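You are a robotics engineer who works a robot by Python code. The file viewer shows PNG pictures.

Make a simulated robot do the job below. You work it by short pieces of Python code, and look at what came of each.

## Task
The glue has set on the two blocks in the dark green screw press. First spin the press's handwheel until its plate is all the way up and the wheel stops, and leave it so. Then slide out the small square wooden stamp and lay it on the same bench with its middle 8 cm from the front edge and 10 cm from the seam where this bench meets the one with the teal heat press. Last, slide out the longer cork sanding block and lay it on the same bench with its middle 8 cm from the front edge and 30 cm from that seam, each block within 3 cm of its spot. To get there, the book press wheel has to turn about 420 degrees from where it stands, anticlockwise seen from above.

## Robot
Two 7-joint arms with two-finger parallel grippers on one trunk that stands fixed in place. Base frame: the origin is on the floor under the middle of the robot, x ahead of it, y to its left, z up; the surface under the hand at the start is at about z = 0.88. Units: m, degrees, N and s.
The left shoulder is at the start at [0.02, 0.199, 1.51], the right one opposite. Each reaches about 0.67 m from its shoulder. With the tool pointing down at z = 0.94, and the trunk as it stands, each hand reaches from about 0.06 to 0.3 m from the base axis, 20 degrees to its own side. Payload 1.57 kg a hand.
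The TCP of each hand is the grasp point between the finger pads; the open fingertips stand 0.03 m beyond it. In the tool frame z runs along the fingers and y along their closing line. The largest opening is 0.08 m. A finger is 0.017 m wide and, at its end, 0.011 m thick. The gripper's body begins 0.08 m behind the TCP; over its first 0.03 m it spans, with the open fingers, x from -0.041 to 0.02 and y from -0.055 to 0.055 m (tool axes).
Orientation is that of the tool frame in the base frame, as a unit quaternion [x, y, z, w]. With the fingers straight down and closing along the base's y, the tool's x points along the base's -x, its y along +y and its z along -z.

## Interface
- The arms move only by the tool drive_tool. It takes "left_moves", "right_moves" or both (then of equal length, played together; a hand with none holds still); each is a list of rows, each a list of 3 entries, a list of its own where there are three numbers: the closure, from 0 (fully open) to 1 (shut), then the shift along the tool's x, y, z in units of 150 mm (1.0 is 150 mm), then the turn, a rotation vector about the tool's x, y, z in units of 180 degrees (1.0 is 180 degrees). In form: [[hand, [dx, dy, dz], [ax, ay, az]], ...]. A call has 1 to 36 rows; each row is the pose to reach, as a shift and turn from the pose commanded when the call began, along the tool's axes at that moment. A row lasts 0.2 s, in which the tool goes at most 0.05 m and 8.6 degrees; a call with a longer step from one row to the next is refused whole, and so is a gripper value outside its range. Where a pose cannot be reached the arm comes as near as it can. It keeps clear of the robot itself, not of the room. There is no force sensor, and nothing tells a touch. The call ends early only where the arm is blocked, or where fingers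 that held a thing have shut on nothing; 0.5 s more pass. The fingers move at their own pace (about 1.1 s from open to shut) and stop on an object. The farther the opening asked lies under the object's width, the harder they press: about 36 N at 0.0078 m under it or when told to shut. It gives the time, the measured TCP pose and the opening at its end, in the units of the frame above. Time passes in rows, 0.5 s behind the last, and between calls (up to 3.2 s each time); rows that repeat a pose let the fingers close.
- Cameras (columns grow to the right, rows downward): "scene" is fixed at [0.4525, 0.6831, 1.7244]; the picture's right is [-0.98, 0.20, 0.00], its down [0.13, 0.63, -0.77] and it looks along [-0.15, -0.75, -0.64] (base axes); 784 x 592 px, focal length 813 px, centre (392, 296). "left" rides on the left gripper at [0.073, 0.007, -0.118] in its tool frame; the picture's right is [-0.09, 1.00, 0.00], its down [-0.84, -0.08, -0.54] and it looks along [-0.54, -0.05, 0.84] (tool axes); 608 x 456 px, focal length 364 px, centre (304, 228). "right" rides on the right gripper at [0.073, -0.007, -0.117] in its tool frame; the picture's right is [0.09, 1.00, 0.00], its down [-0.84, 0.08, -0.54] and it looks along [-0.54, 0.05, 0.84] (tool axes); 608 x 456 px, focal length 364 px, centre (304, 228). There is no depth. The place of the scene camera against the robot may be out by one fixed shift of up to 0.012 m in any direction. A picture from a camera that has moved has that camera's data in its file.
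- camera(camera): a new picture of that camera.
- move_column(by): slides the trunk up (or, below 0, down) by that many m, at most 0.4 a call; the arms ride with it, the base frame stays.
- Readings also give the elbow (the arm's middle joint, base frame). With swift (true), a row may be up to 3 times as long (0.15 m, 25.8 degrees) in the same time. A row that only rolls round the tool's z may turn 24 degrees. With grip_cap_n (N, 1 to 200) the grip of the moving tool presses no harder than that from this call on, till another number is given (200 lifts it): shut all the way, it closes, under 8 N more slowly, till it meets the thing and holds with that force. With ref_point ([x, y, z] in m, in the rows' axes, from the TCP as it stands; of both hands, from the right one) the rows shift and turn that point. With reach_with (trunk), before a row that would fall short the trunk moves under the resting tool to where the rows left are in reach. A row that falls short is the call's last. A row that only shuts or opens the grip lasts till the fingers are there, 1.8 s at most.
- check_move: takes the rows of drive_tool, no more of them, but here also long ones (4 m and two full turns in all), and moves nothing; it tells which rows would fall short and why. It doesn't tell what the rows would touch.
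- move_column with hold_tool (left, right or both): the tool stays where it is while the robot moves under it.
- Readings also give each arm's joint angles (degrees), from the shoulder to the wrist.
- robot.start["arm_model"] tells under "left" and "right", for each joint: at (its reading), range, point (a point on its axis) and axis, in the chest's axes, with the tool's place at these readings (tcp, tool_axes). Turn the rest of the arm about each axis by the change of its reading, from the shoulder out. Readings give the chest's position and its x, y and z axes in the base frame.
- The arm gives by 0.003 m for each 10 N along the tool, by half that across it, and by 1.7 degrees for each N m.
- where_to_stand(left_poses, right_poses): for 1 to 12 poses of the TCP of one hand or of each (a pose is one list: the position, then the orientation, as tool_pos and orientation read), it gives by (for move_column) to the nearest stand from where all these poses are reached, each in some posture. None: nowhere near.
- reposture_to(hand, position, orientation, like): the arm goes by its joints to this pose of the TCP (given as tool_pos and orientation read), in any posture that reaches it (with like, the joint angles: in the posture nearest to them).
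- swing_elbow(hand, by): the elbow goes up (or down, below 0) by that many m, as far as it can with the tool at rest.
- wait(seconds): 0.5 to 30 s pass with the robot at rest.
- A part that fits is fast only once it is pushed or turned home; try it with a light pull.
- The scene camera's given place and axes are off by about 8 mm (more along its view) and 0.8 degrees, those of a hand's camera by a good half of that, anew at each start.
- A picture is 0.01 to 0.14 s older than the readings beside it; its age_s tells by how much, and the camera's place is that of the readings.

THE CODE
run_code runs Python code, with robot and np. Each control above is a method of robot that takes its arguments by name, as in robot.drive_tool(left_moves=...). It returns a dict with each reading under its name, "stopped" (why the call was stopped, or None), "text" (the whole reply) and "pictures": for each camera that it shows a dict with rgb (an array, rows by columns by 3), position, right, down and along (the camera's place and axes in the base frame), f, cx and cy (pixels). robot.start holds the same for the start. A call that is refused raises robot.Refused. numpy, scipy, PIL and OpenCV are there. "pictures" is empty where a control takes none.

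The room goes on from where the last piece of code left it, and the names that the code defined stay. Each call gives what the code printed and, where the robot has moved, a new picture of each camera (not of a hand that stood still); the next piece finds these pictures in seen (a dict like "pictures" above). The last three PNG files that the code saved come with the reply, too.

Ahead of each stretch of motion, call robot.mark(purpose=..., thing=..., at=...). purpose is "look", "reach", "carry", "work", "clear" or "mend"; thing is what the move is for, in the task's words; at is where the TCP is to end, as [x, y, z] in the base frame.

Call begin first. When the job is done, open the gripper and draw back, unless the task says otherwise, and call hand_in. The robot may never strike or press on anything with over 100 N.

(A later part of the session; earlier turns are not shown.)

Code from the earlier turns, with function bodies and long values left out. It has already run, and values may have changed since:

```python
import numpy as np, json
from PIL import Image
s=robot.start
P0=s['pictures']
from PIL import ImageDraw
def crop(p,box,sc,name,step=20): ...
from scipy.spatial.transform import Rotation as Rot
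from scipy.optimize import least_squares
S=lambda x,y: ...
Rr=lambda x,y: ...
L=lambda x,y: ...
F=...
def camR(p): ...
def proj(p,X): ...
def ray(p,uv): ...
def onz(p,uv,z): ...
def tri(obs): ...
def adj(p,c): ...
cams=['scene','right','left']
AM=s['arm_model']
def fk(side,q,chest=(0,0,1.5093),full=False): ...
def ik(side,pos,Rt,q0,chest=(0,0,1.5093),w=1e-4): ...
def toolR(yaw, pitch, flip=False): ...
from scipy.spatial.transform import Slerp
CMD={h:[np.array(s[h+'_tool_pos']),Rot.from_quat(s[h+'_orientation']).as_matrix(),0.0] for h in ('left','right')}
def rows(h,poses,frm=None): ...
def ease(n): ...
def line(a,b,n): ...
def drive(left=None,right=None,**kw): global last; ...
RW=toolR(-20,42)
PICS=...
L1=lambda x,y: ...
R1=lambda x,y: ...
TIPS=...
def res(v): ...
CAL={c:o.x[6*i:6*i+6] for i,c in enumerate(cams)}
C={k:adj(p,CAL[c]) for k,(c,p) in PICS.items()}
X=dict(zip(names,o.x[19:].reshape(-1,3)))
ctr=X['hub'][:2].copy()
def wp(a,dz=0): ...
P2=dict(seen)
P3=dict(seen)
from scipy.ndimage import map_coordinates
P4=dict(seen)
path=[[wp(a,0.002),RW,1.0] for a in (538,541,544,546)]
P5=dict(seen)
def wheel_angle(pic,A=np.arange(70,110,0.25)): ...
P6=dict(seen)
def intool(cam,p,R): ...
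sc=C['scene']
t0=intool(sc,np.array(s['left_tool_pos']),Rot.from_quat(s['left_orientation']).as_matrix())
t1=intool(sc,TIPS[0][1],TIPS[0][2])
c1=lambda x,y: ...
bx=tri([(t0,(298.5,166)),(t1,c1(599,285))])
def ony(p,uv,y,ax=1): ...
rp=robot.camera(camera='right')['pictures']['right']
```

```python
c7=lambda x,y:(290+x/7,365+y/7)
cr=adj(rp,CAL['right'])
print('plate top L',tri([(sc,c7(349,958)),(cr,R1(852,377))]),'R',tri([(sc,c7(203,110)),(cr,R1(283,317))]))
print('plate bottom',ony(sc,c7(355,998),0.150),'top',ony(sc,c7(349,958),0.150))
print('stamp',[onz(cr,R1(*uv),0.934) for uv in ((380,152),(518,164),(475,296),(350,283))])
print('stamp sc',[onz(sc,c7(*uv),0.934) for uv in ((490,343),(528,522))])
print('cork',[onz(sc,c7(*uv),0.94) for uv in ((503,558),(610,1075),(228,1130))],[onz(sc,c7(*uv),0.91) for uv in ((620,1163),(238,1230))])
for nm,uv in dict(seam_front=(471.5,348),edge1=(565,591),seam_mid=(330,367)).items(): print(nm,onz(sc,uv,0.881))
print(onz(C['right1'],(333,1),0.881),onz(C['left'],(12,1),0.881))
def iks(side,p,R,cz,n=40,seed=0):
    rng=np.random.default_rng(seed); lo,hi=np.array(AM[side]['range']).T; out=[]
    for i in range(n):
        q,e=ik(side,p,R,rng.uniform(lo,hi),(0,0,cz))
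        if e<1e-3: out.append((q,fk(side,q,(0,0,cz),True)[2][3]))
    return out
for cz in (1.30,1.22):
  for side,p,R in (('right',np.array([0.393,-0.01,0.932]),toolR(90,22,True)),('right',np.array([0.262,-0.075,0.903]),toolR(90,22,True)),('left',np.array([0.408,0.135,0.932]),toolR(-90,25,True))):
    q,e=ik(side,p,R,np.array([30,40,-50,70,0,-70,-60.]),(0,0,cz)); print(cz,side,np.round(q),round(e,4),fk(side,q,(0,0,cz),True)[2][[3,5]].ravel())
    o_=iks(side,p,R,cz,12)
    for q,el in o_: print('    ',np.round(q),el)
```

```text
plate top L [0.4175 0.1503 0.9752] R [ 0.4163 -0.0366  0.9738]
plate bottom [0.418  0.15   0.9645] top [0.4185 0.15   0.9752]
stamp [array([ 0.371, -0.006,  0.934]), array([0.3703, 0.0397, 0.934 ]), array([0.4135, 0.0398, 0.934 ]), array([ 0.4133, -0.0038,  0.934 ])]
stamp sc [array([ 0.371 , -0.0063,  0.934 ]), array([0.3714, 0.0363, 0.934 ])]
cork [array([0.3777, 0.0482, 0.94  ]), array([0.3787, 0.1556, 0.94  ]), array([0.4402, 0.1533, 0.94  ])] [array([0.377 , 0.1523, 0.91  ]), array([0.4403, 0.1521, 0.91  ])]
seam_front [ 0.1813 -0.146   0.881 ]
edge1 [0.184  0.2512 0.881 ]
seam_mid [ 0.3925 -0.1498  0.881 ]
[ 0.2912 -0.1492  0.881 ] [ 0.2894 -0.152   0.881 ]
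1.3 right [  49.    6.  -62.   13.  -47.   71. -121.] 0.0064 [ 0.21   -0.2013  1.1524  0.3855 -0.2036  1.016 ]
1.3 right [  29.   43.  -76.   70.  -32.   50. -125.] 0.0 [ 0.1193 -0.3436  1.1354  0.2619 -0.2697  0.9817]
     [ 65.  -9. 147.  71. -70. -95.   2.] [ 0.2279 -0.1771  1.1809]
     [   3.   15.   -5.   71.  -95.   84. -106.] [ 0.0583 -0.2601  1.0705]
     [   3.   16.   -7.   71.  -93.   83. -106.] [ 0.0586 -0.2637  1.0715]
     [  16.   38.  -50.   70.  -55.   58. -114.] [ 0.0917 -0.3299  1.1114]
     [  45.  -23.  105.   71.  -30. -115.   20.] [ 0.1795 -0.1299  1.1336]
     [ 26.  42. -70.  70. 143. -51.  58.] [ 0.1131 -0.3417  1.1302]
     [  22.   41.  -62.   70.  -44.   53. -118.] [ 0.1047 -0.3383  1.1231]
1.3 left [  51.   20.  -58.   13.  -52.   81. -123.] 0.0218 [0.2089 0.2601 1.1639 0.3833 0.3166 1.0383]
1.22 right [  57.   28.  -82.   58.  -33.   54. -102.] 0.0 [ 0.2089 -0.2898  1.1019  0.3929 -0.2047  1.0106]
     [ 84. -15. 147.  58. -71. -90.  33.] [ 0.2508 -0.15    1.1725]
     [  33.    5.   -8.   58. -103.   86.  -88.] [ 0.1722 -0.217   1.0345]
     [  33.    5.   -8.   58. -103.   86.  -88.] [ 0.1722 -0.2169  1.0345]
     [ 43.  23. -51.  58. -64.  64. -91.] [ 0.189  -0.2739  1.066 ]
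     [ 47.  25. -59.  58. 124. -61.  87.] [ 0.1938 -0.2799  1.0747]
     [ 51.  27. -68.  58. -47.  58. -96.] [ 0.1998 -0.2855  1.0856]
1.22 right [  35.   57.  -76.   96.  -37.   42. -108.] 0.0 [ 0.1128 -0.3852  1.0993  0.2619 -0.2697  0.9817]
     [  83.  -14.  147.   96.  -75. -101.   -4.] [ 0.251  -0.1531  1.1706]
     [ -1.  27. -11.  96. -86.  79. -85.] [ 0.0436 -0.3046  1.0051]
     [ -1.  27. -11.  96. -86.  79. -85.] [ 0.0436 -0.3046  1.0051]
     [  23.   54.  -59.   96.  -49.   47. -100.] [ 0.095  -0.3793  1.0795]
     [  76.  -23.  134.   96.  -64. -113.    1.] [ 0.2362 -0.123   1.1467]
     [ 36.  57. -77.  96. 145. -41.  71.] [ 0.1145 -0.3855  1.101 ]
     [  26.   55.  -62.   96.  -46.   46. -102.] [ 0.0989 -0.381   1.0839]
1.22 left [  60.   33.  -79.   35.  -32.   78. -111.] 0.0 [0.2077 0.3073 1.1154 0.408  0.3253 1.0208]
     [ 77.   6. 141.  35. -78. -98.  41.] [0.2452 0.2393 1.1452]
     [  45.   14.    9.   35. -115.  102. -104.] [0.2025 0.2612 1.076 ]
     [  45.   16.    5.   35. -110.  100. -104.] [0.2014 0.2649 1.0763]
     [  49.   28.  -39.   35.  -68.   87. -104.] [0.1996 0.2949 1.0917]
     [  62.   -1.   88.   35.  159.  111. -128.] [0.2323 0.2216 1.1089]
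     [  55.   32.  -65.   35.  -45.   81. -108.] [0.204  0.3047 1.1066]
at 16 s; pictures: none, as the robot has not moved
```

```python
print('lid corner',tri([(sc,(285,90)),(C['right1'],(58,203))]),'platen',tri([(sc,(351,240)),(C['right1'],(176,25))]))
def bez(P,t):
    P=[np.array(p,float) for p in P]
    while len(P)>1: P=[a+(b-a)*t for a,b in zip(P,P[1:])]
    return P[0]
def slerp(A,B,t): return Slerp([0,1],Rot.from_matrix([A,B]))(float(np.clip(t,0,1))).as_matrix()
def steps(h,path):
    ps=[CMD[h]]+path
    return max(np.linalg.norm(a[0]-b[0]) for a,b in zip(ps,ps[1:])),max(np.degrees(Rot.from_matrix(a[1].T@b[1]).magnitude()) for a,b in zip(ps,ps[1:]))
def sim(h,path,cz,q=None,every=2):
    q=np.array(last[h+'_joint angles']) if q is None else q
    for i,(p,R,g) in enumerate(path):
        q,e=ik(h,p,R,q,(0,0,cz))
        if i%every==0 or i==len(path)-1: print(h,i,p,np.round(q),round(e,4),fk(h,q,(0,0,cz),True)[2][[3,5]].ravel(),'cam',p+R@[0.073,0,-0.118])
    return q
RS=toolR(90,22,True); RC=toolR(-90,26,True)
p0=wp(540.5,0.003)
stL=np.array([0.33,0.21,1.29]); stR=np.array([0.33,-0.07,1.265])
n=22
tp=np.interp(np.arange(1,n+1),[0,1,4,n-2,n],[0,0.04,0.27,0.96,1]); tr=np.r_[0,0,ease(n-2)]
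lp=[[p0,RW,1.0],[p0,RW,0.5]]+[[bez([p0,p0-0.13*RW[:,2],stL],a),slerp(RW,RC,b),max(0,0.5-a)] for a,b in zip(tp,tr)]
rp_=line(CMD['right'],[stR,RS,0.1],len(lp))
print(steps('left',lp),steps('right',rp_))
qL=sim('left',lp,1.509); qR=sim('right',rp_,1.509,every=3)
print(robot.check_move(left_moves=rows('left',lp),right_moves=rows('right',rp_))['text'])
Q=lambda p,R:list(map(float,p))+Rot.from_matrix(R).as_quat().tolist()
print(robot.where_to_stand(left_poses=[Q([0.408,0.135,0.932],RC),Q([0.262,0.185,0.903],RC)],right_poses=[Q([0.393,-0.01,0.932],RS),Q([0.262,-0.075,0.903],RS)])['text'])
```

```text
lid corner [ 0.4077 -0.3268  1.2313] platen [ 0.3292 -0.323   0.9742]
(np.float64(0.018897015831874368), np.float64(7.921369427828328)) (np.float64(0.005571659396423377), np.float64(4.914091297970699))
left 0 [0.4213 0.0563 1.1903] [ 41.  32. -72. 105.   9. -59.  58.] 0.0 [0.1681 0.3037 1.3508 0.2746 0.1096 1.3308] cam [0.293  0.103  1.2151]
left 2 [0.4142 0.0591 1.1972] [ 41.  33. -72. 108.   9. -61.  58.] 0.0 [0.1657 0.3094 1.3525 0.2675 0.1124 1.3377] cam [0.2859 0.1058 1.2219]
left 4 [0.3896 0.0723 1.2212] [ 41.  39. -70. 119.  13. -67.  60.] 0.0 [0.1579 0.3296 1.3613 0.2464 0.1258 1.3652] cam [0.2611 0.1168 1.2491]
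left 6 [0.3733 0.0856 1.2375] [ 40.  42. -63. 124.  26. -73.  64.] 0.0 [0.1547 0.3408 1.3689 0.2492 0.1417 1.3974] cam [0.2465 0.1199 1.282 ]
left 8 [0.3632 0.0966 1.248 ] [ 38.  42. -52. 124.  41. -78.  68.] 0.0 [0.1509 0.3451 1.3697 0.2643 0.1611 1.4216] cam [0.2432 0.122  1.3129]
left 10 [0.3544 0.109  1.2573] [ 36.  43. -42. 121.  55. -82.  71.] 0.0 [0.146  0.3489 1.3691 0.2813 0.1866 1.4382] cam [0.2463 0.1295 1.3418]
left 12 [0.347  0.1227 1.2655] [ 34.  43. -33. 117.  67. -85.  75.] 0.0 [0.1402 0.3522 1.3677 0.2984 0.2174 1.4466] cam [0.2547 0.1427 1.3672]
left 14 [0.3409 0.1377 1.2727] [ 31.  43. -25. 111.  78. -88.  79.] 0.0 [0.134  0.355  1.3656 0.3137 0.2521 1.4466] cam [0.2673 0.1617 1.3878]
left 16 [0.3362 0.154  1.2787] [ 29.  43. -18. 104.  87. -91.  83.] 0.0 [0.1278 0.3572 1.3633 0.3255 0.2892 1.439 ] cam [0.2826 0.1862 1.4026]
left 18 [0.3328 0.1716 1.2836] [ 27.  44. -13.  96.  95. -94.  87.] 0.0 [0.1218 0.36   1.3621 0.3326 0.3272 1.4247] cam [0.2992 0.2154 1.4109]
left 20 [0.3307 0.1905 1.2874] [ 25.  44.  -9.  87. 102. -97.  92.] 0.0 [0.1165 0.3617 1.3603 0.3342 0.3644 1.4051] cam [0.3154 0.2487 1.4124]
left 22 [0.3301 0.2052 1.2895] [ 23.  44.  -6.  80. 107. -98.  97.] 0.0 [0.1123 0.3632 1.3593 0.3311 0.3917 1.3859] cam [0.3278 0.2766 1.4084]
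left 23 [0.33 0.21 1.29] [ 23.  44.  -5.  78. 108. -99.  98.] 0.0 [0.1116 0.3639 1.3597 0.33   0.3987 1.3821] cam [0.33   0.2841 1.4073]
right 0 [ 0.3595 -0.1783  1.3093] [  79.   42.  -72.   97.   84. -101.   55.] 0.0 [ 0.2124 -0.3404  1.4795  0.3629 -0.1817  1.5193] cam [ 0.2884 -0.1787  1.4285]
right 3 [ 0.3559 -0.165   1.3039] [  77.   41.  -70.   91.   90. -100.   60.] 0.0 [ 0.2138 -0.3366  1.4721  0.3799 -0.1939  1.5105] cam [ 0.2982 -0.1684  1.43  ]
right 6 [ 0.3518 -0.15    1.2977] [ 73.  40. -68.  86.  97. -97.  66.] 0.0 [ 0.2122 -0.3357  1.4618  0.3929 -0.2104  1.4946] cam [ 0.3092 -0.1602  1.4294]
right 9 [ 0.3477 -0.135   1.2916] [ 69.  41. -65.  82. 103. -93.  72.] 0.0 [ 0.2068 -0.3382  1.4492  0.3984 -0.2279  1.473 ] cam [ 0.319  -0.1553  1.4258]
right 12 [ 0.3436 -0.12    1.2855] [ 64.  43. -63.  81. 109. -88.  79.] 0.0 [ 0.1972 -0.3437  1.4348  0.3956 -0.2441  1.4467] cam [ 0.3269 -0.1529  1.4192]
right 15 [ 0.3395 -0.105   1.2793] [ 57.  45. -60.  83. 115. -80.  85.] 0.0 [ 0.1832 -0.3513  1.4193  0.3845 -0.257   1.4171] cam [ 0.3319 -0.1523  1.4095]
right 18 [ 0.3355 -0.09    1.2732] [ 50.  47. -58.  86. 120. -71.  91.] 0.0 [ 0.1653 -0.3593  1.4038  0.3657 -0.2648  1.3856] cam [ 0.3336 -0.1524  1.3971]
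right 21 [ 0.3314 -0.075   1.267 ] [ 41.  49. -55.  90. 125. -60.  96.] 0.0 [ 0.1441 -0.3657  1.3878  0.3399 -0.266   1.354 ] cam [ 0.3316 -0.1523  1.3823]
right 23 [ 0.33  -0.07   1.265] [ 38.  50. -54.  92. 127. -56.  97.] 0.0 [ 0.1368 -0.3674  1.383   0.33   -0.2647  1.3437] cam [ 0.33   -0.1521  1.3769]
every row is in reach
by: -0.5
at 16 s; pictures: scene
```

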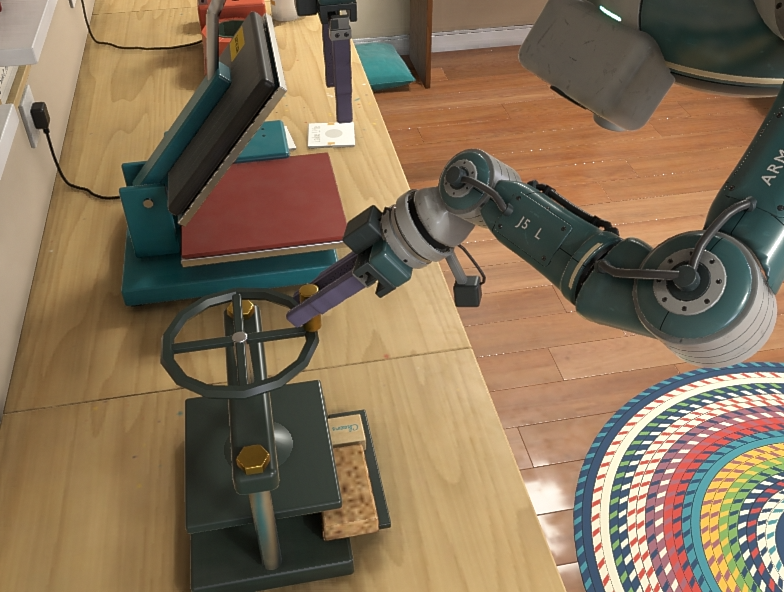

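```python
for k,v in (('left_poses',Q([0.408,0.135,0.932],RC)),('left_poses',Q([0.262,0.185,0.903],RC)),('right_poses',Q([0.393,-0.01,0.932],RS)),('right_poses',Q([0.262,-0.075,0.903],RS))):
    print(k,robot.where_to_stand(**{k:[v]})['text'])
stL=np.array([0.33,0.21,1.30]); stR=np.array([0.33,-0.07,1.285])
lp=[[p0,RW,1.0],[p0,RW,0.5]]+[[bez([p0,p0-0.13*RW[:,2],stL],a),slerp(RW,RC,b),max(0,0.5-a)] for a,b in zip(tp,tr)]
rp_=[list(CMD['right'])]*2+line(CMD['right'],[stR,RS,0.1],len(lp)-2)
robot.mark(purpose='clear',thing="the press's handwheel",at=stL.tolist())
r=drive(lp,rp_)
```

```text
left_poses by: -0.5
left_poses by: -0.3
right_poses by: -0.5
right_poses by: -0.3
time: 22.5
left_tool_pos: [0.3305, 0.2096, 1.3016]
left_orientation: [0.599, -0.598, 0.376, 0.376]
left_opening: 0.0789
left_joint angles: [30.4, 58.6, -29.0, 79.5, 126.8, -85.3, 92.5]
left_elbow: [0.1076, 0.3941, 1.4055]
right_tool_pos: [0.3315, -0.0699, 1.2855]
right_orientation: [0.587, 0.587, 0.395, -0.394]
right_opening: 0.0708
right_joint angles: [40.2, 51.7, -54.9, 95.4, 127.0, -55.7, 100.4]
right_elbow: [0.1384, -0.3741, 1.3947]
left joints allow a turn about the tool's z of: [270.0, -90.0]
right joints allow a turn about the tool's z of: [90.0, -280.0]
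trunk travel left (down, up): [-0.885, 0.355]
chest position: [0.0, 0.0002, 1.5102]
chest axes: [[1.0, 0.0, 0.0], [0.0, 1.0, 0.0], [0.0, 0.0, 1.0]]
left err [ 0.0005 -0.0004  0.0016] [-0.2771  0.043   0.0687]
right err [0.0015 0.0001 0.0005] [-0.193  -0.0672 -0.0453]
at 23 s; pictures: scene, right, left
```

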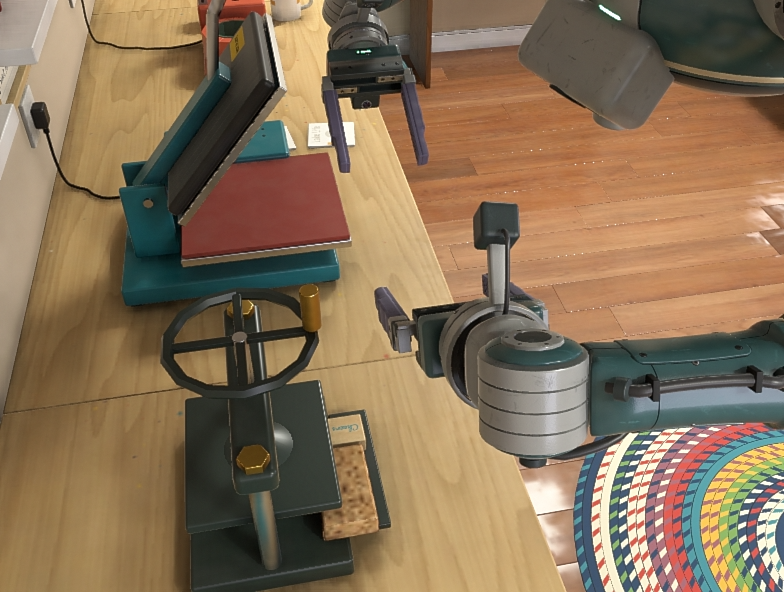

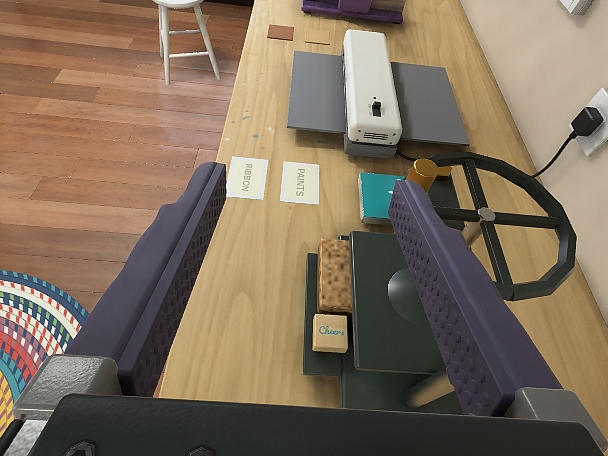

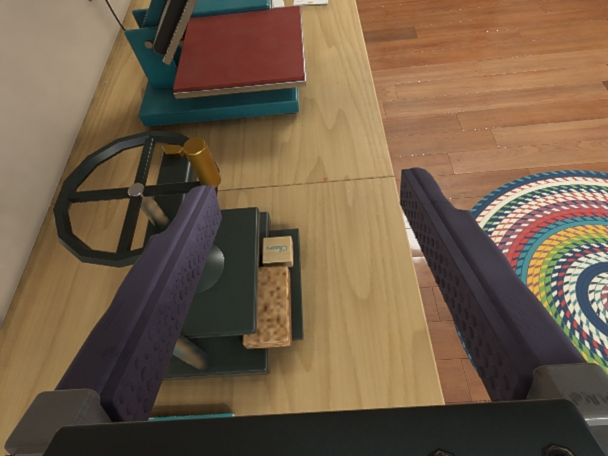

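```python
P7=dict(seen); C7={c:adj(P7[c],CAL[c]) for c in P7}
print(wheel_angle(P7['scene']))
up=np.array([0,0,0.32])
print(robot.check_move(left_moves=rows('left',[[np.array([0.408,0.20,0.962])+up,RC,0],[np.array([0.408,0.135,0.932])+up,RC,0],[np.array([0.262,0.185,0.903])+up,RC,0]]))['text'])
print(robot.check_move(right_moves=rows('right',[[np.array([0.393,-0.075,0.958])+up,RS,0],[np.array([0.393,-0.01,0.932])+up,RS,0],[np.array([0.262,-0.075,0.903])+up,RS,0]]))['text'])
print('lam tray corner',tri([(C7['right'],(288,126))]+[(C7['right'],(288,126))]) if False else [onz(C7['right'],(288,126),z) for z in (0.9,0.92,0.94)],[onz(C['left'],(416,2),z) for z in (0.9,0.92,0.94)])
print('lam switch',tri([(C7['right'],(376,106)),(C['left'],(427,107))]),'tray rear corner',tri([(C7['right'],(469,145)),(C['left'],(405,215))]))
crop(P7['right'],(280,220,400,400),7,'a.png',10)
crop(P7['left'],(210,200,330,380),7,'b.png',10)
for uv in ((394,176),(444,403),(356,2)): print('edge L',onz(C7['left'],uv,0.881))
for uv in ((160,396),(254,2),(218,160)): print('edge R',onz(C7['right'],uv,0.881))
print('seam',onz(C7['left'],(300,184),0.881))
```

```text
90.0
every row is in reach
every row is in reach
lam tray corner [array([0.3126, 0.451 , 0.9   ]), array([0.313 , 0.4269, 0.92  ]), array([0.3134, 0.4028, 0.94  ])] [array([0.348 , 0.4384, 0.9   ]), array([0.3473, 0.4332, 0.92  ]), array([0.3465, 0.428 , 0.94  ])]
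lam switch [0.4781 0.4441 0.9734] tray rear corner [0.6957 0.4389 0.9069]
edge L [ 0.1835 -0.1478  0.881 ]
edge L [0.1853 0.233  0.881 ]
edge L [ 0.1797 -0.762   0.881 ]
edge R [ 0.1814 -0.0664  0.881 ]
edge R [0.1786 1.013  0.881 ]
edge R [0.1835 0.3556 0.881 ]
seam [ 0.3582 -0.1489  0.881 ]
at 23 s; pictures: scene, a.png, b.png
```

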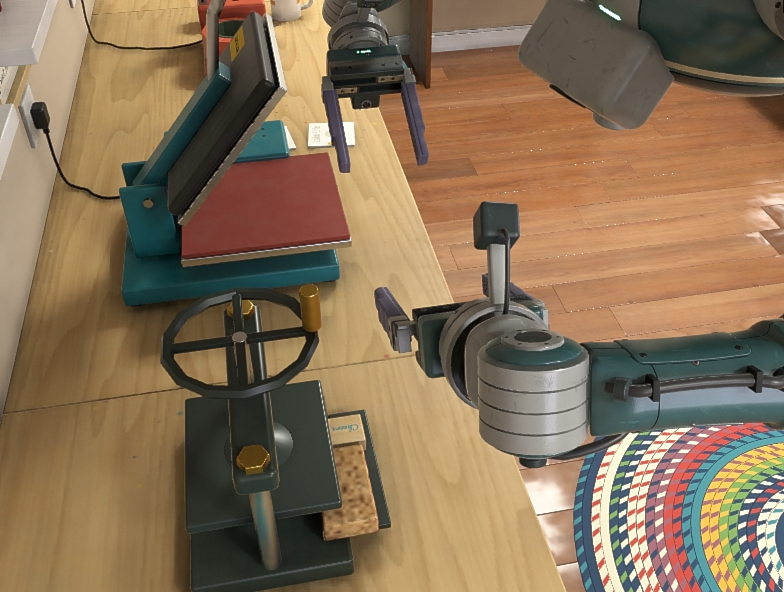

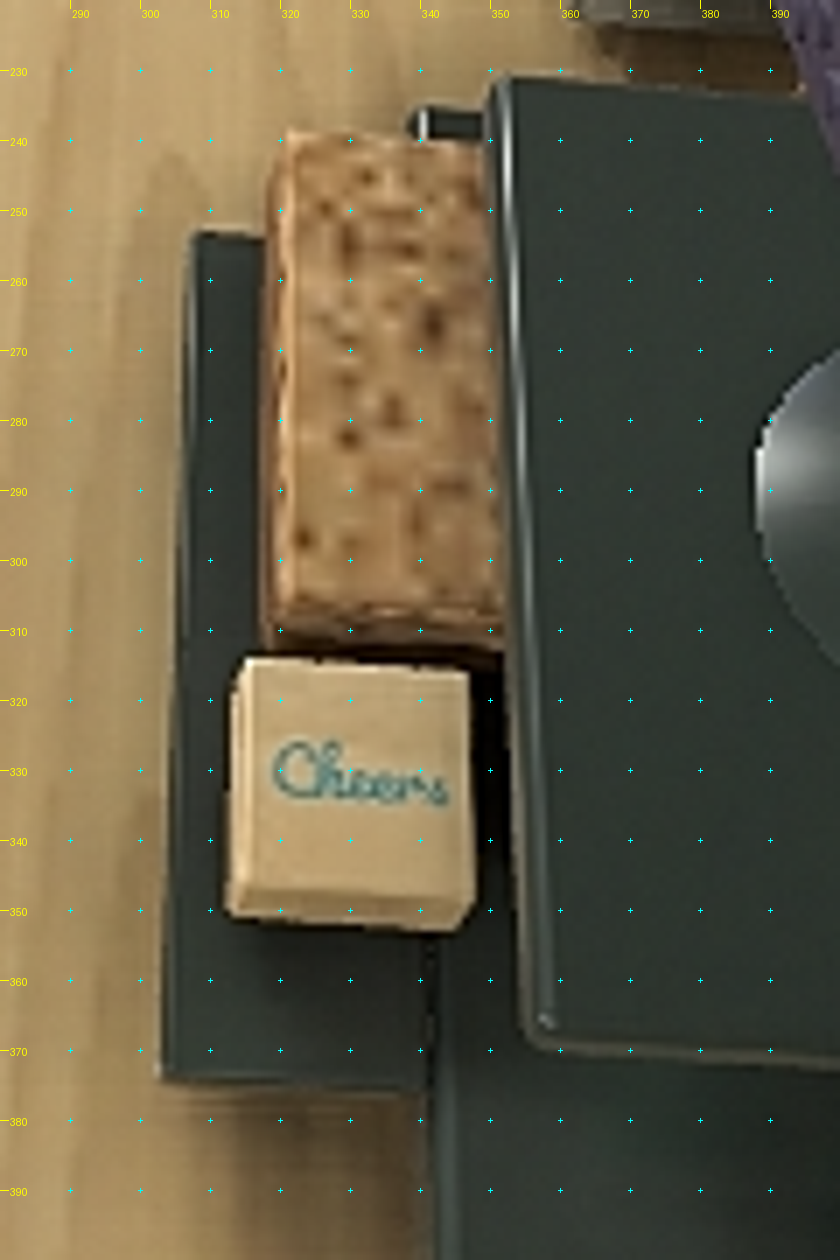

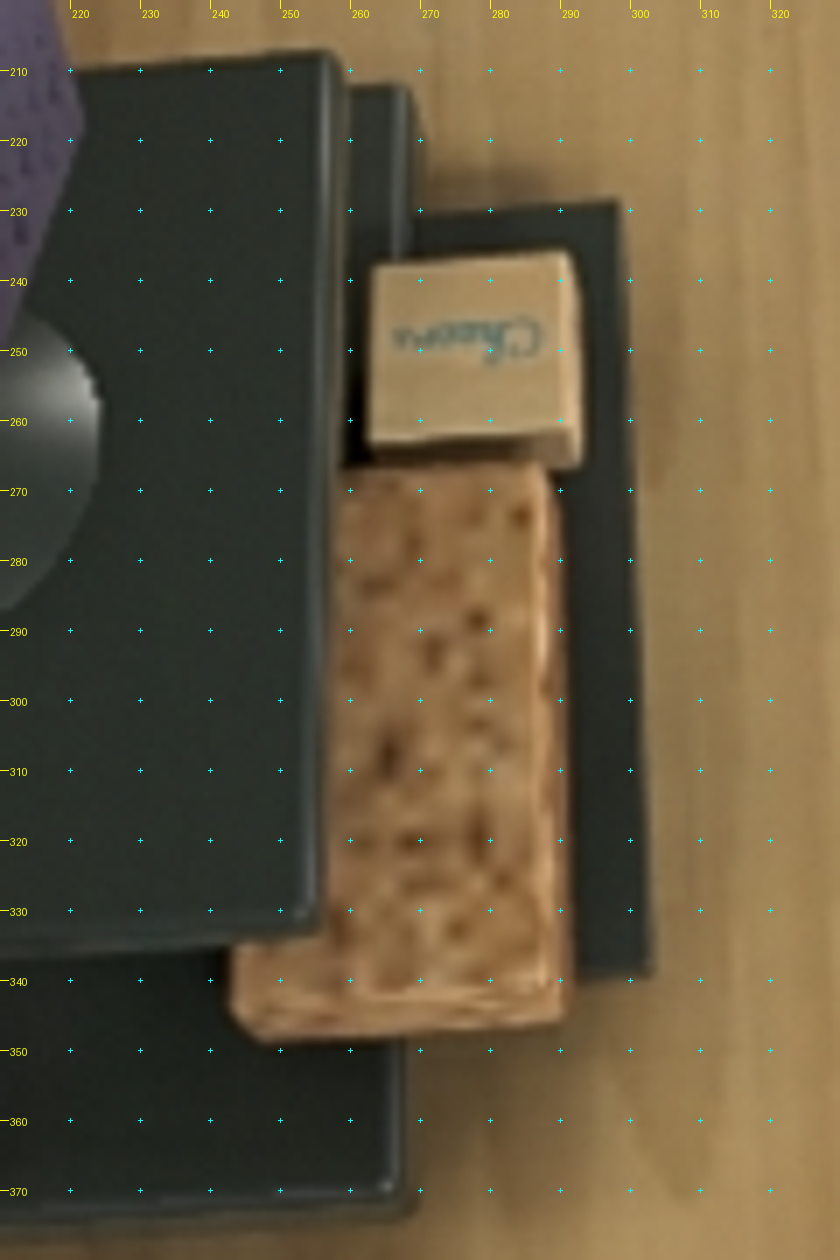

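```python
robot.mark(purpose='reach',thing='the small square wooden stamp',at=[0.393,-0.008,0.932])
last=robot.move_column(by=-0.32); print(last['text'],last['stopped'])
for h in CMD: CMD[h][0]=CMD[h][0]-up
```

```text
time: 27.1
left_tool_pos: [0.3306, 0.2103, 0.9807]
left_orientation: [-0.599, 0.6, -0.375, -0.375]
left_opening: 0.0789
left_joint angles: [31.4, 59.6, -31.2, 79.5, 128.2, -84.5, 91.8]
left_elbow: [0.1069, 0.3994, 1.0886]
right_tool_pos: [0.329, -0.0709, 0.9671]
right_orientation: [0.586, 0.587, 0.395, -0.395]
right_opening: 0.0708
right_joint angles: [40.3, 51.8, -54.8, 95.6, 126.9, -55.7, 100.7]
right_elbow: [0.1344, -0.373, 1.0731]
trunk travel left (down, up): [-0.565, 0.675]
chest position: [-0.0013, 0.0003, 1.1893]
chest axes: [[1.0, 0.0, 0.0], [0.0, 1.0, 0.0], [0.0, 0.0, 1.0]] None
at 27 s; pictures: scene, right, left
```

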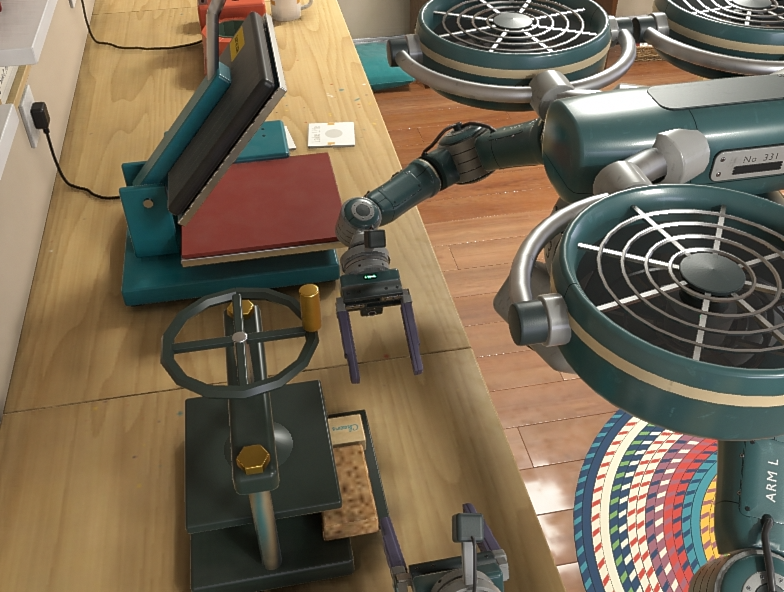

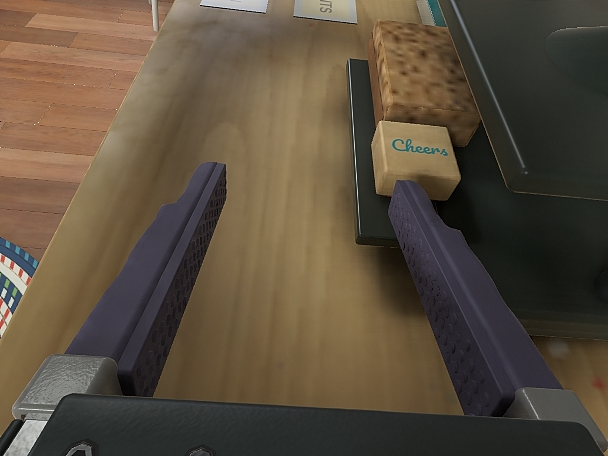

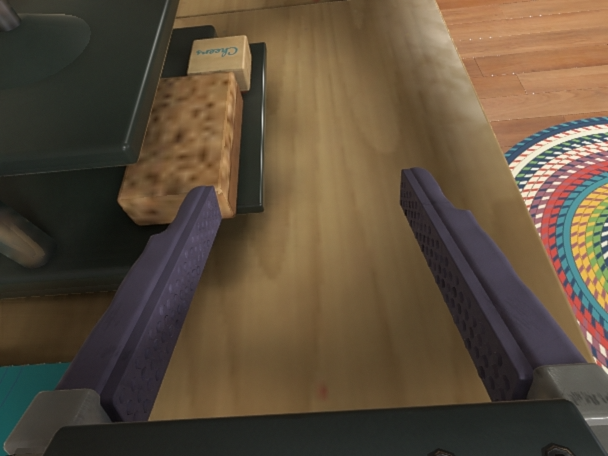

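```python
P8=dict(seen); C8={c:adj(P8[c],CAL[c]) for c in P8}
import itertools
BOX=dict(stamp=([0.370,-0.007,0.91],[0.415,0.038,0.935]),cork=([0.378,0.045,0.91],[0.44,0.155,0.94]),tray=([0.36,-0.034,0.905],[0.41,0.146,0.91]),plate=([0.415,-0.039,0.962],[0.585,0.151,0.976]))
def overlay(c,box,scl,name,boxes=BOX):
    im=Image.fromarray(c['rgb']).crop(box); im=im.resize((im.width*scl,im.height*scl),Image.BICUBIC)
    im=im.point(lambda v:255*(v/255)**0.7); d=ImageDraw.Draw(im)
    for lo,hi in boxes.values():
        for idx in itertools.product((0,1),repeat=3):
            a=np.where(idx,hi,lo)
            for k in range(3):
                if idx[k]==0:
                    b=a.copy(); b[k]=hi[k]
                    d.line([tuple((proj(c,v)-box[:2])*scl) for v in (a,b)],fill='red')
    im.save(name)
overlay(C8['right'],(330,0,608,280),4,'a.png'); overlay(C8['left'],(60,10,300,250),4,'b.png')
```

```text
at 27 s; pictures: a.png, b.png
```

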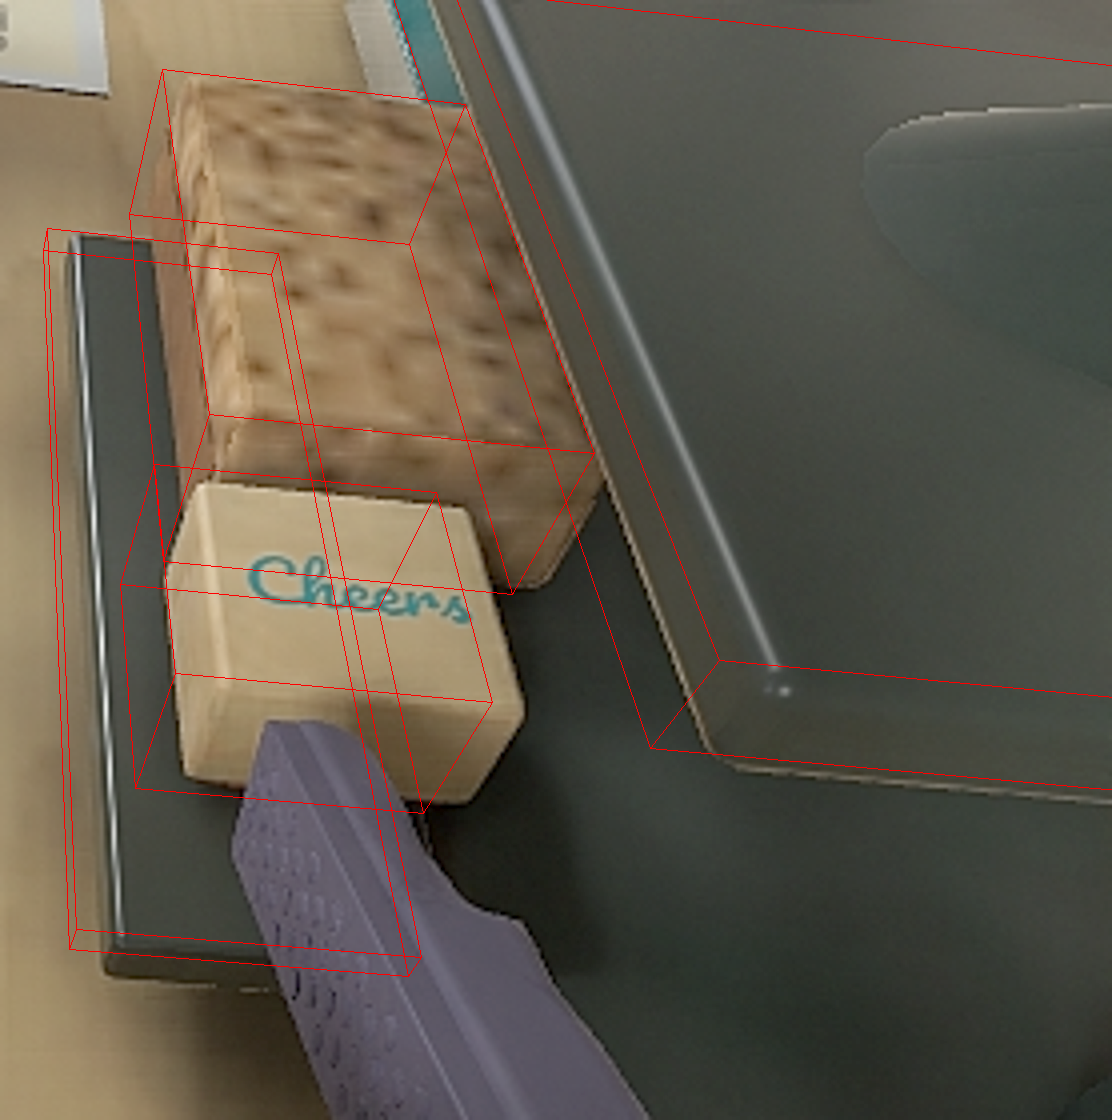

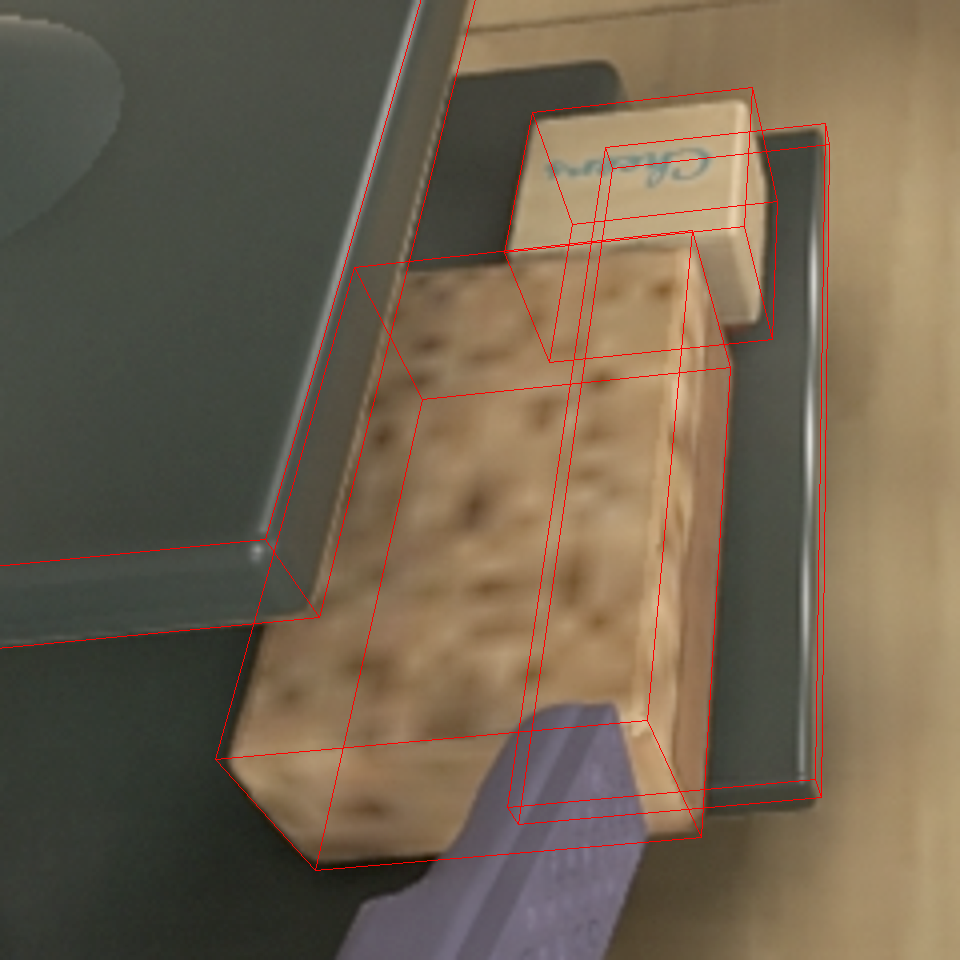

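```python
rr=robot.camera(camera='right'); print(rr['text']); pr=rr['pictures']['right']; print(pr['position'],P8['right']['position'])
c=adj(pr,CAL['right'])
overlay(c,(330,0,608,280),4,'a.png')
pt=np.array(last['right_tool_pos']);Rt=Rot.from_quat(last['right_orientation']).as_matrix()
for y in (-0.0354,0.0354):
    print([proj(c,pt+Rt@[x,y,0.0236]) for x in (0.008,-0.008)])
crop(pr,(170,140,450,260),4,'b.png',10)
for y in (-0.0354,0.0354):
    print('scene',[proj(sc,pt+Rt@[x,y,0.0236]) for x in (0.008,-0.008)])
crop(P8['scene'],(320,280,440,400),7,'c.png',10)
```

```text
taken
[ 0.324  -0.1513  1.0781] [ 0.324  -0.1513  1.0781]
[array([216.7118, 168.5676]), array([217.9791, 202.3657])]
[array([385.4503, 183.4008]), array([377.6643, 215.6316])]
scene [array([412.6092, 365.9992]), array([411.518 , 370.7217])]
scene [array([359.0801, 374.0184]), array([358.6879, 378.6804])]
at 27 s; pictures: a.png, b.png, c.png
```

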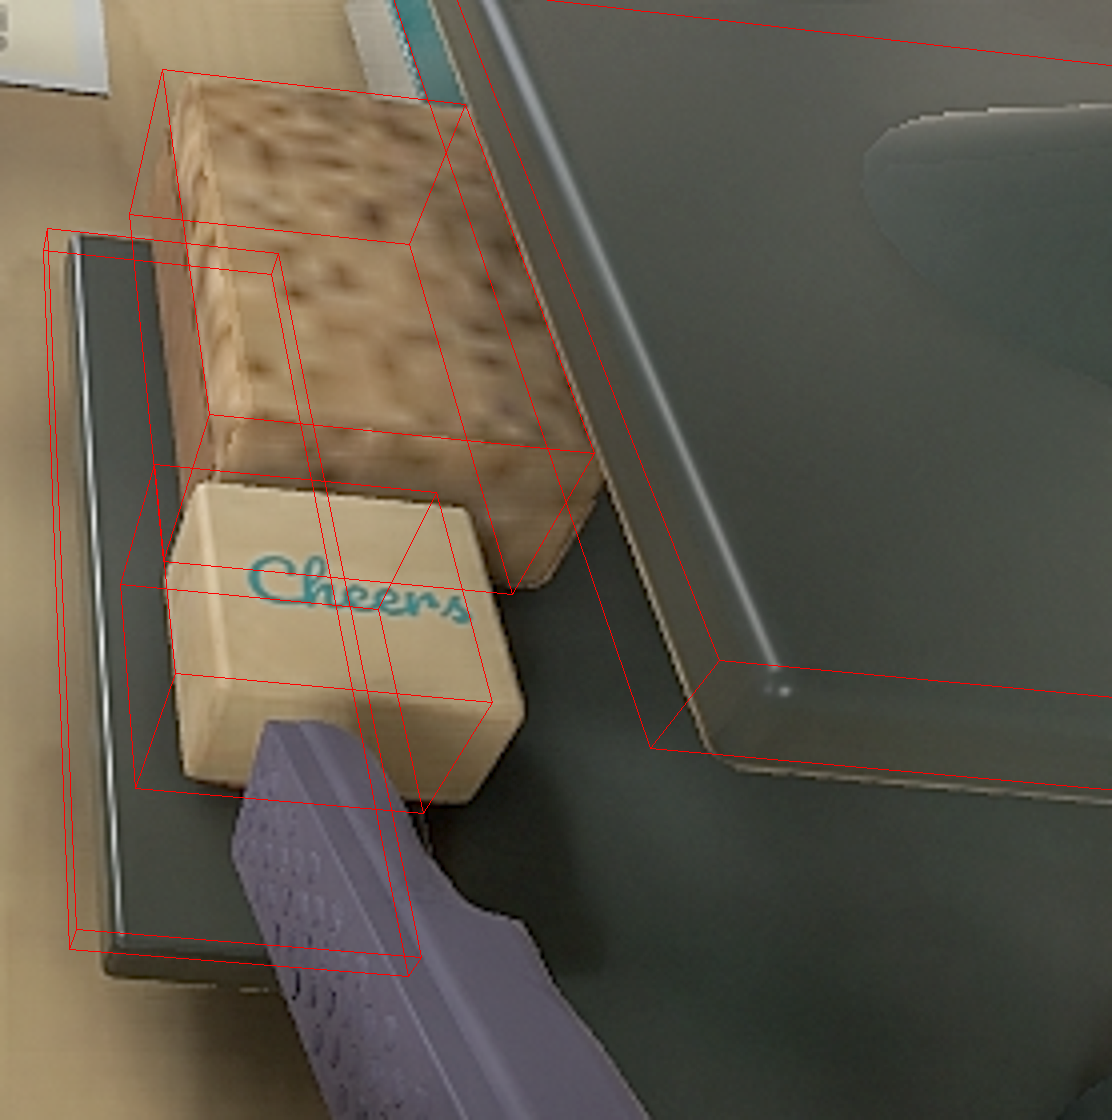

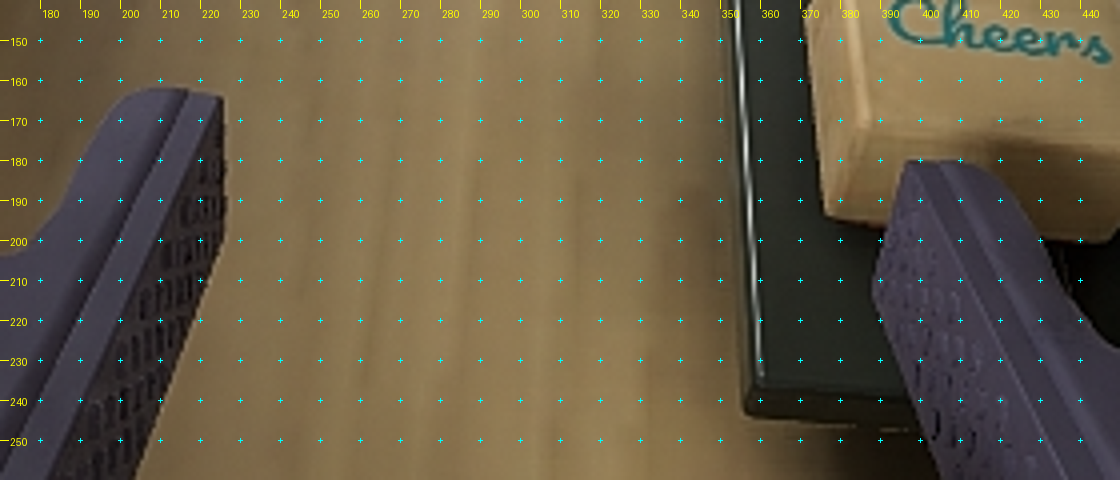

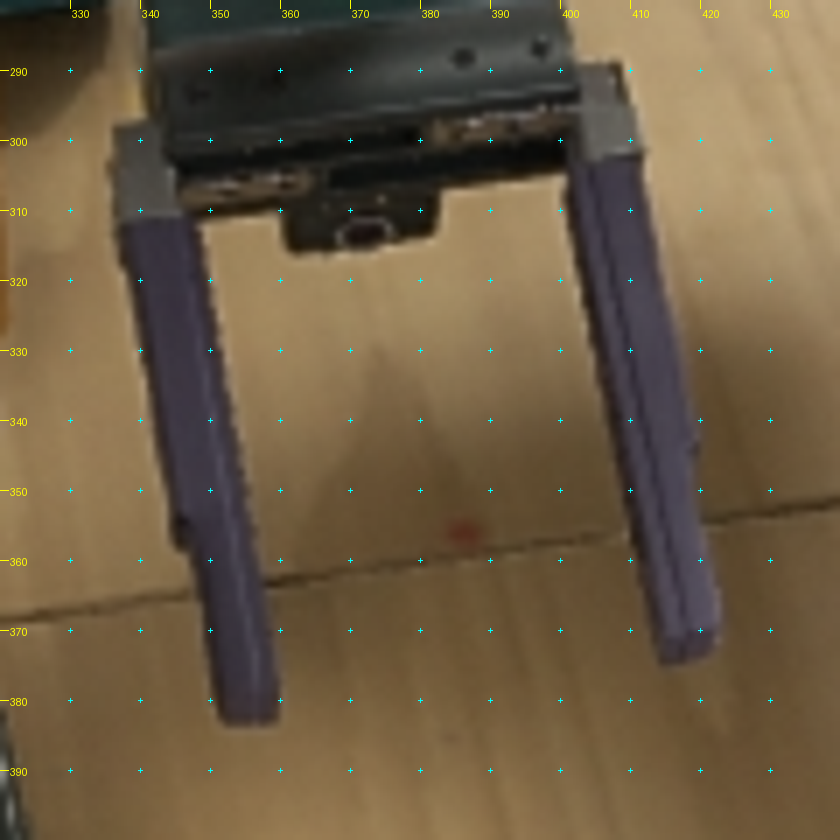

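```python
PICS.update(right7=('right',P7['right']),left7=('left',P7['left']),right8=('right',P8['right']),left8=('left',P8['left']))
R7=lambda x,y:(280+x/7,220+y/7); L7=lambda x,y:(210+x/7,200+y/7); R8=lambda x,y:(330+x/4,y/4); L8=lambda x,y:(60+x/4,10+y/4); S8=lambda x,y:(320+x/7,280+y/7)
F['trayR'].update(right7=R7(162,1074),left7=L7(617,202),right8=R8(120,946),left8=L8(819,129))
F['trayL'].update(right7=R7(193,234),left7=L7(650,970),right8=R8(77,238),left8=L8(806,780))
F['stampFR'].update(right7=R7(240,886),left7=L7(567,253),right8=R8(226,688),left8=L8(741,103))
F['stampFL'].update(right7=R7(247,661),left7=L7(570,425),right8=R8(204,486),left8=L8(735,228))
F['spot']=dict(scene=S(777,856),right=Rr(636,277),left=L(825,276),right1=R1(698,302),right7=R7(433,326),left7=L7(392,750),right8=R8(373,215),left8=L8(474,510))
F['spot2']=dict(scene=S(839,707),right=Rr(512,176),left=L(633,197),right7=R7(305,538),left7=L7(521,515),right8=R8(258,367),left8=L8(663,289))
F['plR']=dict(scene=c7(203,110),right7=R7(545,1027),left7=L7(326,54),right8=R8(783,690))
F['plL']=dict(scene=c7(349,958),right7=R7(506,80),left7=L7(309,912),left8=L8(257,549))
F['hub'].update(right7=(486.5,214.5),left7=(135.5,189.5))
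for n in ('corkFL','corkFR'): F.pop(n,None)
names=list(F)
for n in names:
    if n not in X: X[n]=tri([(adj(PICS[c][1],CAL[PICS[c][0]]),uv) for c,uv in F[n].items()])
keys=[k for k in PICS if k!='scene']
T2=[(c,'left1',p,R,0,y,uv) for c,p,R,y,uv in TIPS]
T2+=[('right8','right8',pt,Rt,x,y,uv) for x,y,uv in ((.0083,-.0354,(225.5,164)),(-.0083,-.0354,(226.5,198)),(.0083,.0354,(396,180)),(-.0083,.0354,(388,212)))]
T2+=[('scene','right8',pt,Rt,x,y,uv) for x,y,uv in ((.0083,-.0354,S8(664,630)),(-.0083,-.0354,S8(659,664)),(.0083,.0354,S8(280,690)),(-.0083,.0354,S8(277,723)))]
nk=3*len(keys)
def res(v):
    cal={c:v[6*i:6*i+6] for i,c in enumerate(cams)}
    dp=dict(zip(keys,v[19:19+nk].reshape(-1,3)))
    C={k:adj(p,cal[c]) for k,(c,p) in PICS.items()}
    for k in keys: C[k]['position']=C[k]['position']+dp[k]
    Rs={k:camR(c) for k,c in C.items()}
    def pj(k,x):
        c=C[k];q=(x-c['position'])@Rs[k]; return np.array([c['cx'],c['cy']])+c['f']*q[:2]/q[2]
    Xs=v[19+nk:].reshape(-1,3); r=[]
    for n,x in zip(names,Xs):
        for c,uv in F[n].items(): r+=list((pj(c,x)-uv)/(1.3 if c[-1]=='8' else 0.8))
    for c,k,p,R,x,y,uv in T2: r+=list((pj(c,p+dp[k]+R@np.array([x,y,v[18]]))-uv)/1.2)
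    r+=list(v[0:3]/0.008)+list(v[3:6]/np.radians(0.6))+list(v[19:19+nk]/0.0008)
    for i in (6,12): r+=list(v[i:i+3]/0.003)+list(v[i+3:i+6]/np.radians(0.3))
    return np.array(r)
o=least_squares(res,np.r_[np.concatenate([CAL[c] for c in cams]),0.025,np.zeros(nk),np.array([X[n] for n in names]).ravel()])
CAL={c:o.x[6*i:6*i+6] for i,c in enumerate(cams)}
C={k:adj(p,CAL[c]) for k,(c,p) in PICS.items()}; sc=C['scene']
print(CAL,o.cost,o.x[18],o.x[19:19+nk].reshape(-1,3))
X=dict(zip(names,o.x[19+nk:].reshape(-1,3)))
for n in names: print(n,X[n],np.round([np.linalg.norm(proj(C[c],X[n])-uv) for c,uv in F[n].items()],1))
print('plate bottom',ony(C['right8'],R8(1000,792),X['plR'][1]-0.0015),ony(C['left8'],L8(150,632),X['plL'][1]+0.0015))
overlay(C['right8'],(330,0,608,280),4,'a.png')
```

```text
{'scene': array([-0.0075,  0.0057, -0.0007, -0.0023, -0.0069,  0.0011]), 'right': array([-0.0055, -0.0003,  0.0026, -0.0038,  0.0083, -0.0085]), 'left': array([-0.0005, -0.0029,  0.0036,  0.0061, -0.0011, -0.0002])} 33.86279261586011 0.02599105171364436 [[-0.0003  0.0004  0.0001]
 [ 0.0002 -0.0003  0.0001]
 [-0.0003 -0.0004 -0.    ]
 [ 0.0003  0.0001 -0.0001]
 [ 0.0009 -0.0003  0.0001]
 [-0.0003 -0.      0.0002]
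 [-0.0003  0.0007 -0.0005]
 [-0.0004 -0.0003  0.0002]]
knob [0.4632 0.1197 1.2003] [0.2 0.8 0.4 0.9]
hub [0.501  0.0543 1.1501] [0.2 0.4 0.8 0.1 1.2 0.5]
boltR [ 0.5008 -0.0581  1.0952] [0.  0.4]
boltL [0.5009 0.1661 1.0955] [0.2 0.5 0.7]
trayR [ 0.3618 -0.0359  0.909 ] [0.5 0.3 0.3 0.7 1.4 0.9 1.2 0.8]
trayL [0.3618 0.1435 0.9087] [0.2 0.6 0.2 0.6 0.8 0.3 1.2 0.1]
plateR [ 0.4174 -0.0403  0.955 ] [0.4 0.5 0.1 0.5]
plateL [0.4178 0.1473 0.9561] [0.2 0.8 0.3 0.4]
baseL [0.4131 0.1821 0.9092] [0.6 0.8 1.5 0.1]
baseR [ 0.4137 -0.0747  0.9078] [0.3 0.4 0.5]
stampFR [ 0.3728 -0.0087  0.9329] [0.4 1.5 0.4 1.2 1.6 0.5 1.1 1.6]
stampFL [0.3727 0.0351 0.9334] [0.3 0.1 1.5 0.6 0.8 0.2 2.1 0.6]
teal [ 0.6069 -0.1032  0.8822] [0.1 0.2]
red1 [ 0.3089 -0.1593  0.8798] [0.2 0.4]
dark [ 0.6648 -0.0391  0.8813] [0.2 0.4 0.4 0.4]
red2 [0.3295 0.2503 0.8827] [0.4 0.2]
paint [0.3796 0.2631 0.885 ] [0.5 0.4]
bookL [0.4569 0.3348 0.9015] [0.6 0.5]
spot [0.4088 0.1073 0.9396] [0.2 0.1 0.6 0.3 0.4 0.8 0.8 1.9]
spot2 [0.3824 0.0574 0.9396] [0.6 0.4 0.4 0.8 0.4 0.7 1.5]
plR [ 0.4182 -0.0393  0.9723] [0.3 1.1 1.1 1.6]
plL [0.4182 0.1471 0.9725] [0.3 0.4 0.6 1. ]
plate bottom [ 0.4505 -0.0408  0.9615] [0.4387 0.1486 0.9608]
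at 27 s; pictures: a.png
```

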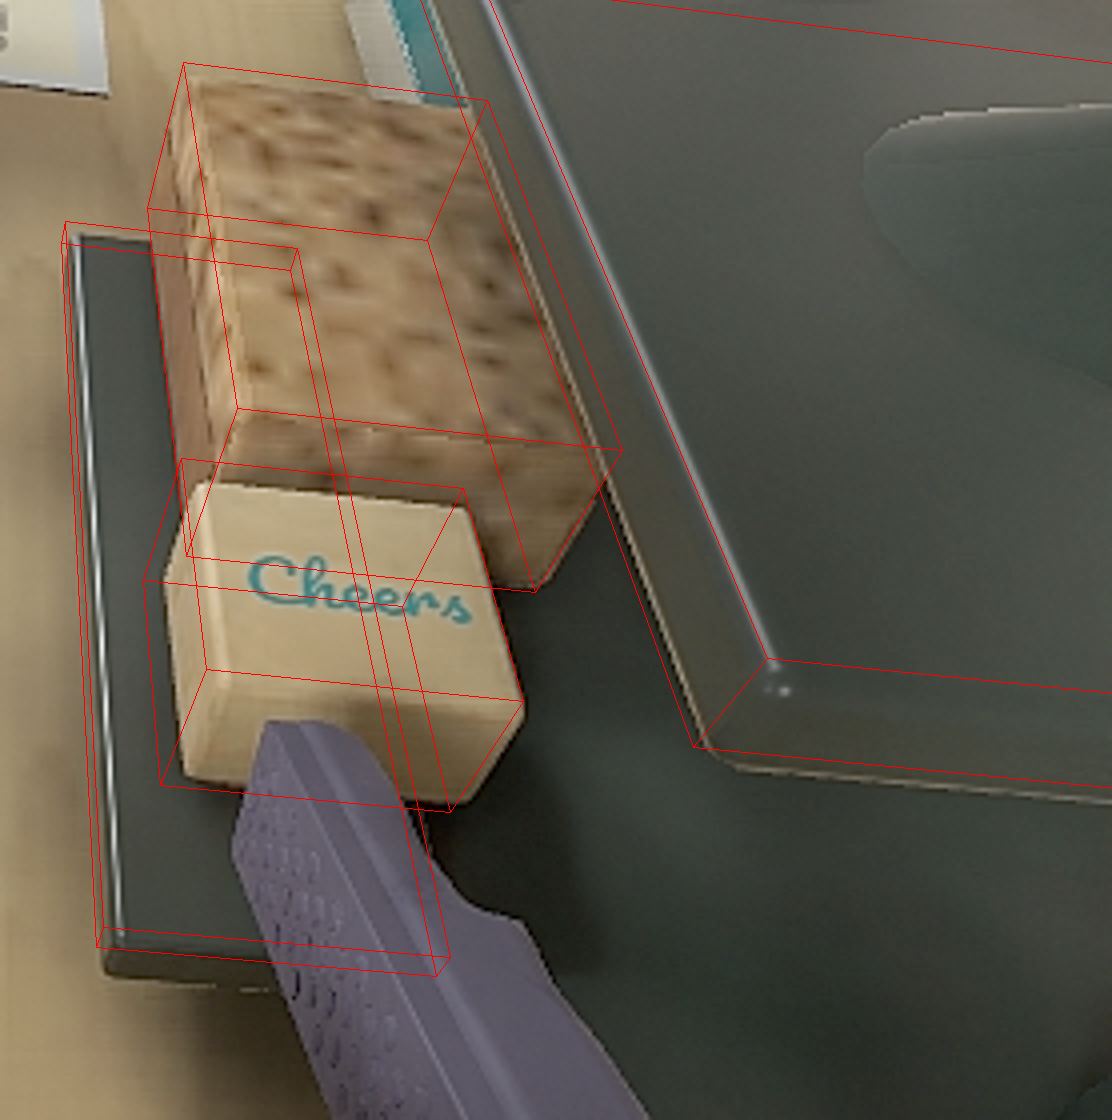

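```python
gS=np.array([0.394,-0.010,0.931])
pts=[(0.336,-0.071,0.961),(0.349,-0.072,0.954),(0.367,-0.072,0.947),(0.384,-0.067,0.941),(0.393,-0.055,0.936),(0.394,-0.040,0.933),(0.394,-0.025,0.9315),(0.394,-0.015,0.931),gS]
path=[[np.array(p),RS,0.1] for p in pts]
ck=robot.check_move(right_moves=rows('right',path))['text'];print(ck)
robot.mark(purpose='reach',thing='the small square wooden stamp',at=gS.tolist())
if 'every row' in ck: r=drive(right=path)
```

```text
every row is in reach
time: 29.3
left_tool_pos: [0.3306, 0.2103, 0.9803]
left_orientation: [-0.599, 0.6, -0.375, -0.375]
left_opening: 0.0789
left_joint angles: [31.4, 59.5, -31.2, 79.4, 128.2, -84.5, 91.7]
left_elbow: [0.1069, 0.3994, 1.0886]
right_tool_pos: [0.3927, -0.0095, 0.9322]
right_orientation: [0.586, 0.587, 0.395, -0.395]
right_opening: 0.0708
right_joint angles: [48.2, 28.3, -57.7, 66.1, 121.9, -60.2, 94.9]
right_elbow: [0.193, -0.2916, 1.0522]
right joints allow a turn about the tool's z of: [90.0, -270.0]
trunk travel left (down, up): [-0.565, 0.675]
chest position: [-0.0013, 0.0003, 1.1893]
chest axes: [[1.0, 0.0, 0.0], [0.0, 1.0, 0.0001], [0.0, -0.0001, 1.0]]
right err [-0.0013  0.0005  0.0012] [-0.0805 -0.0453  0.0672]
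at 29 s; pictures: scene, right
```

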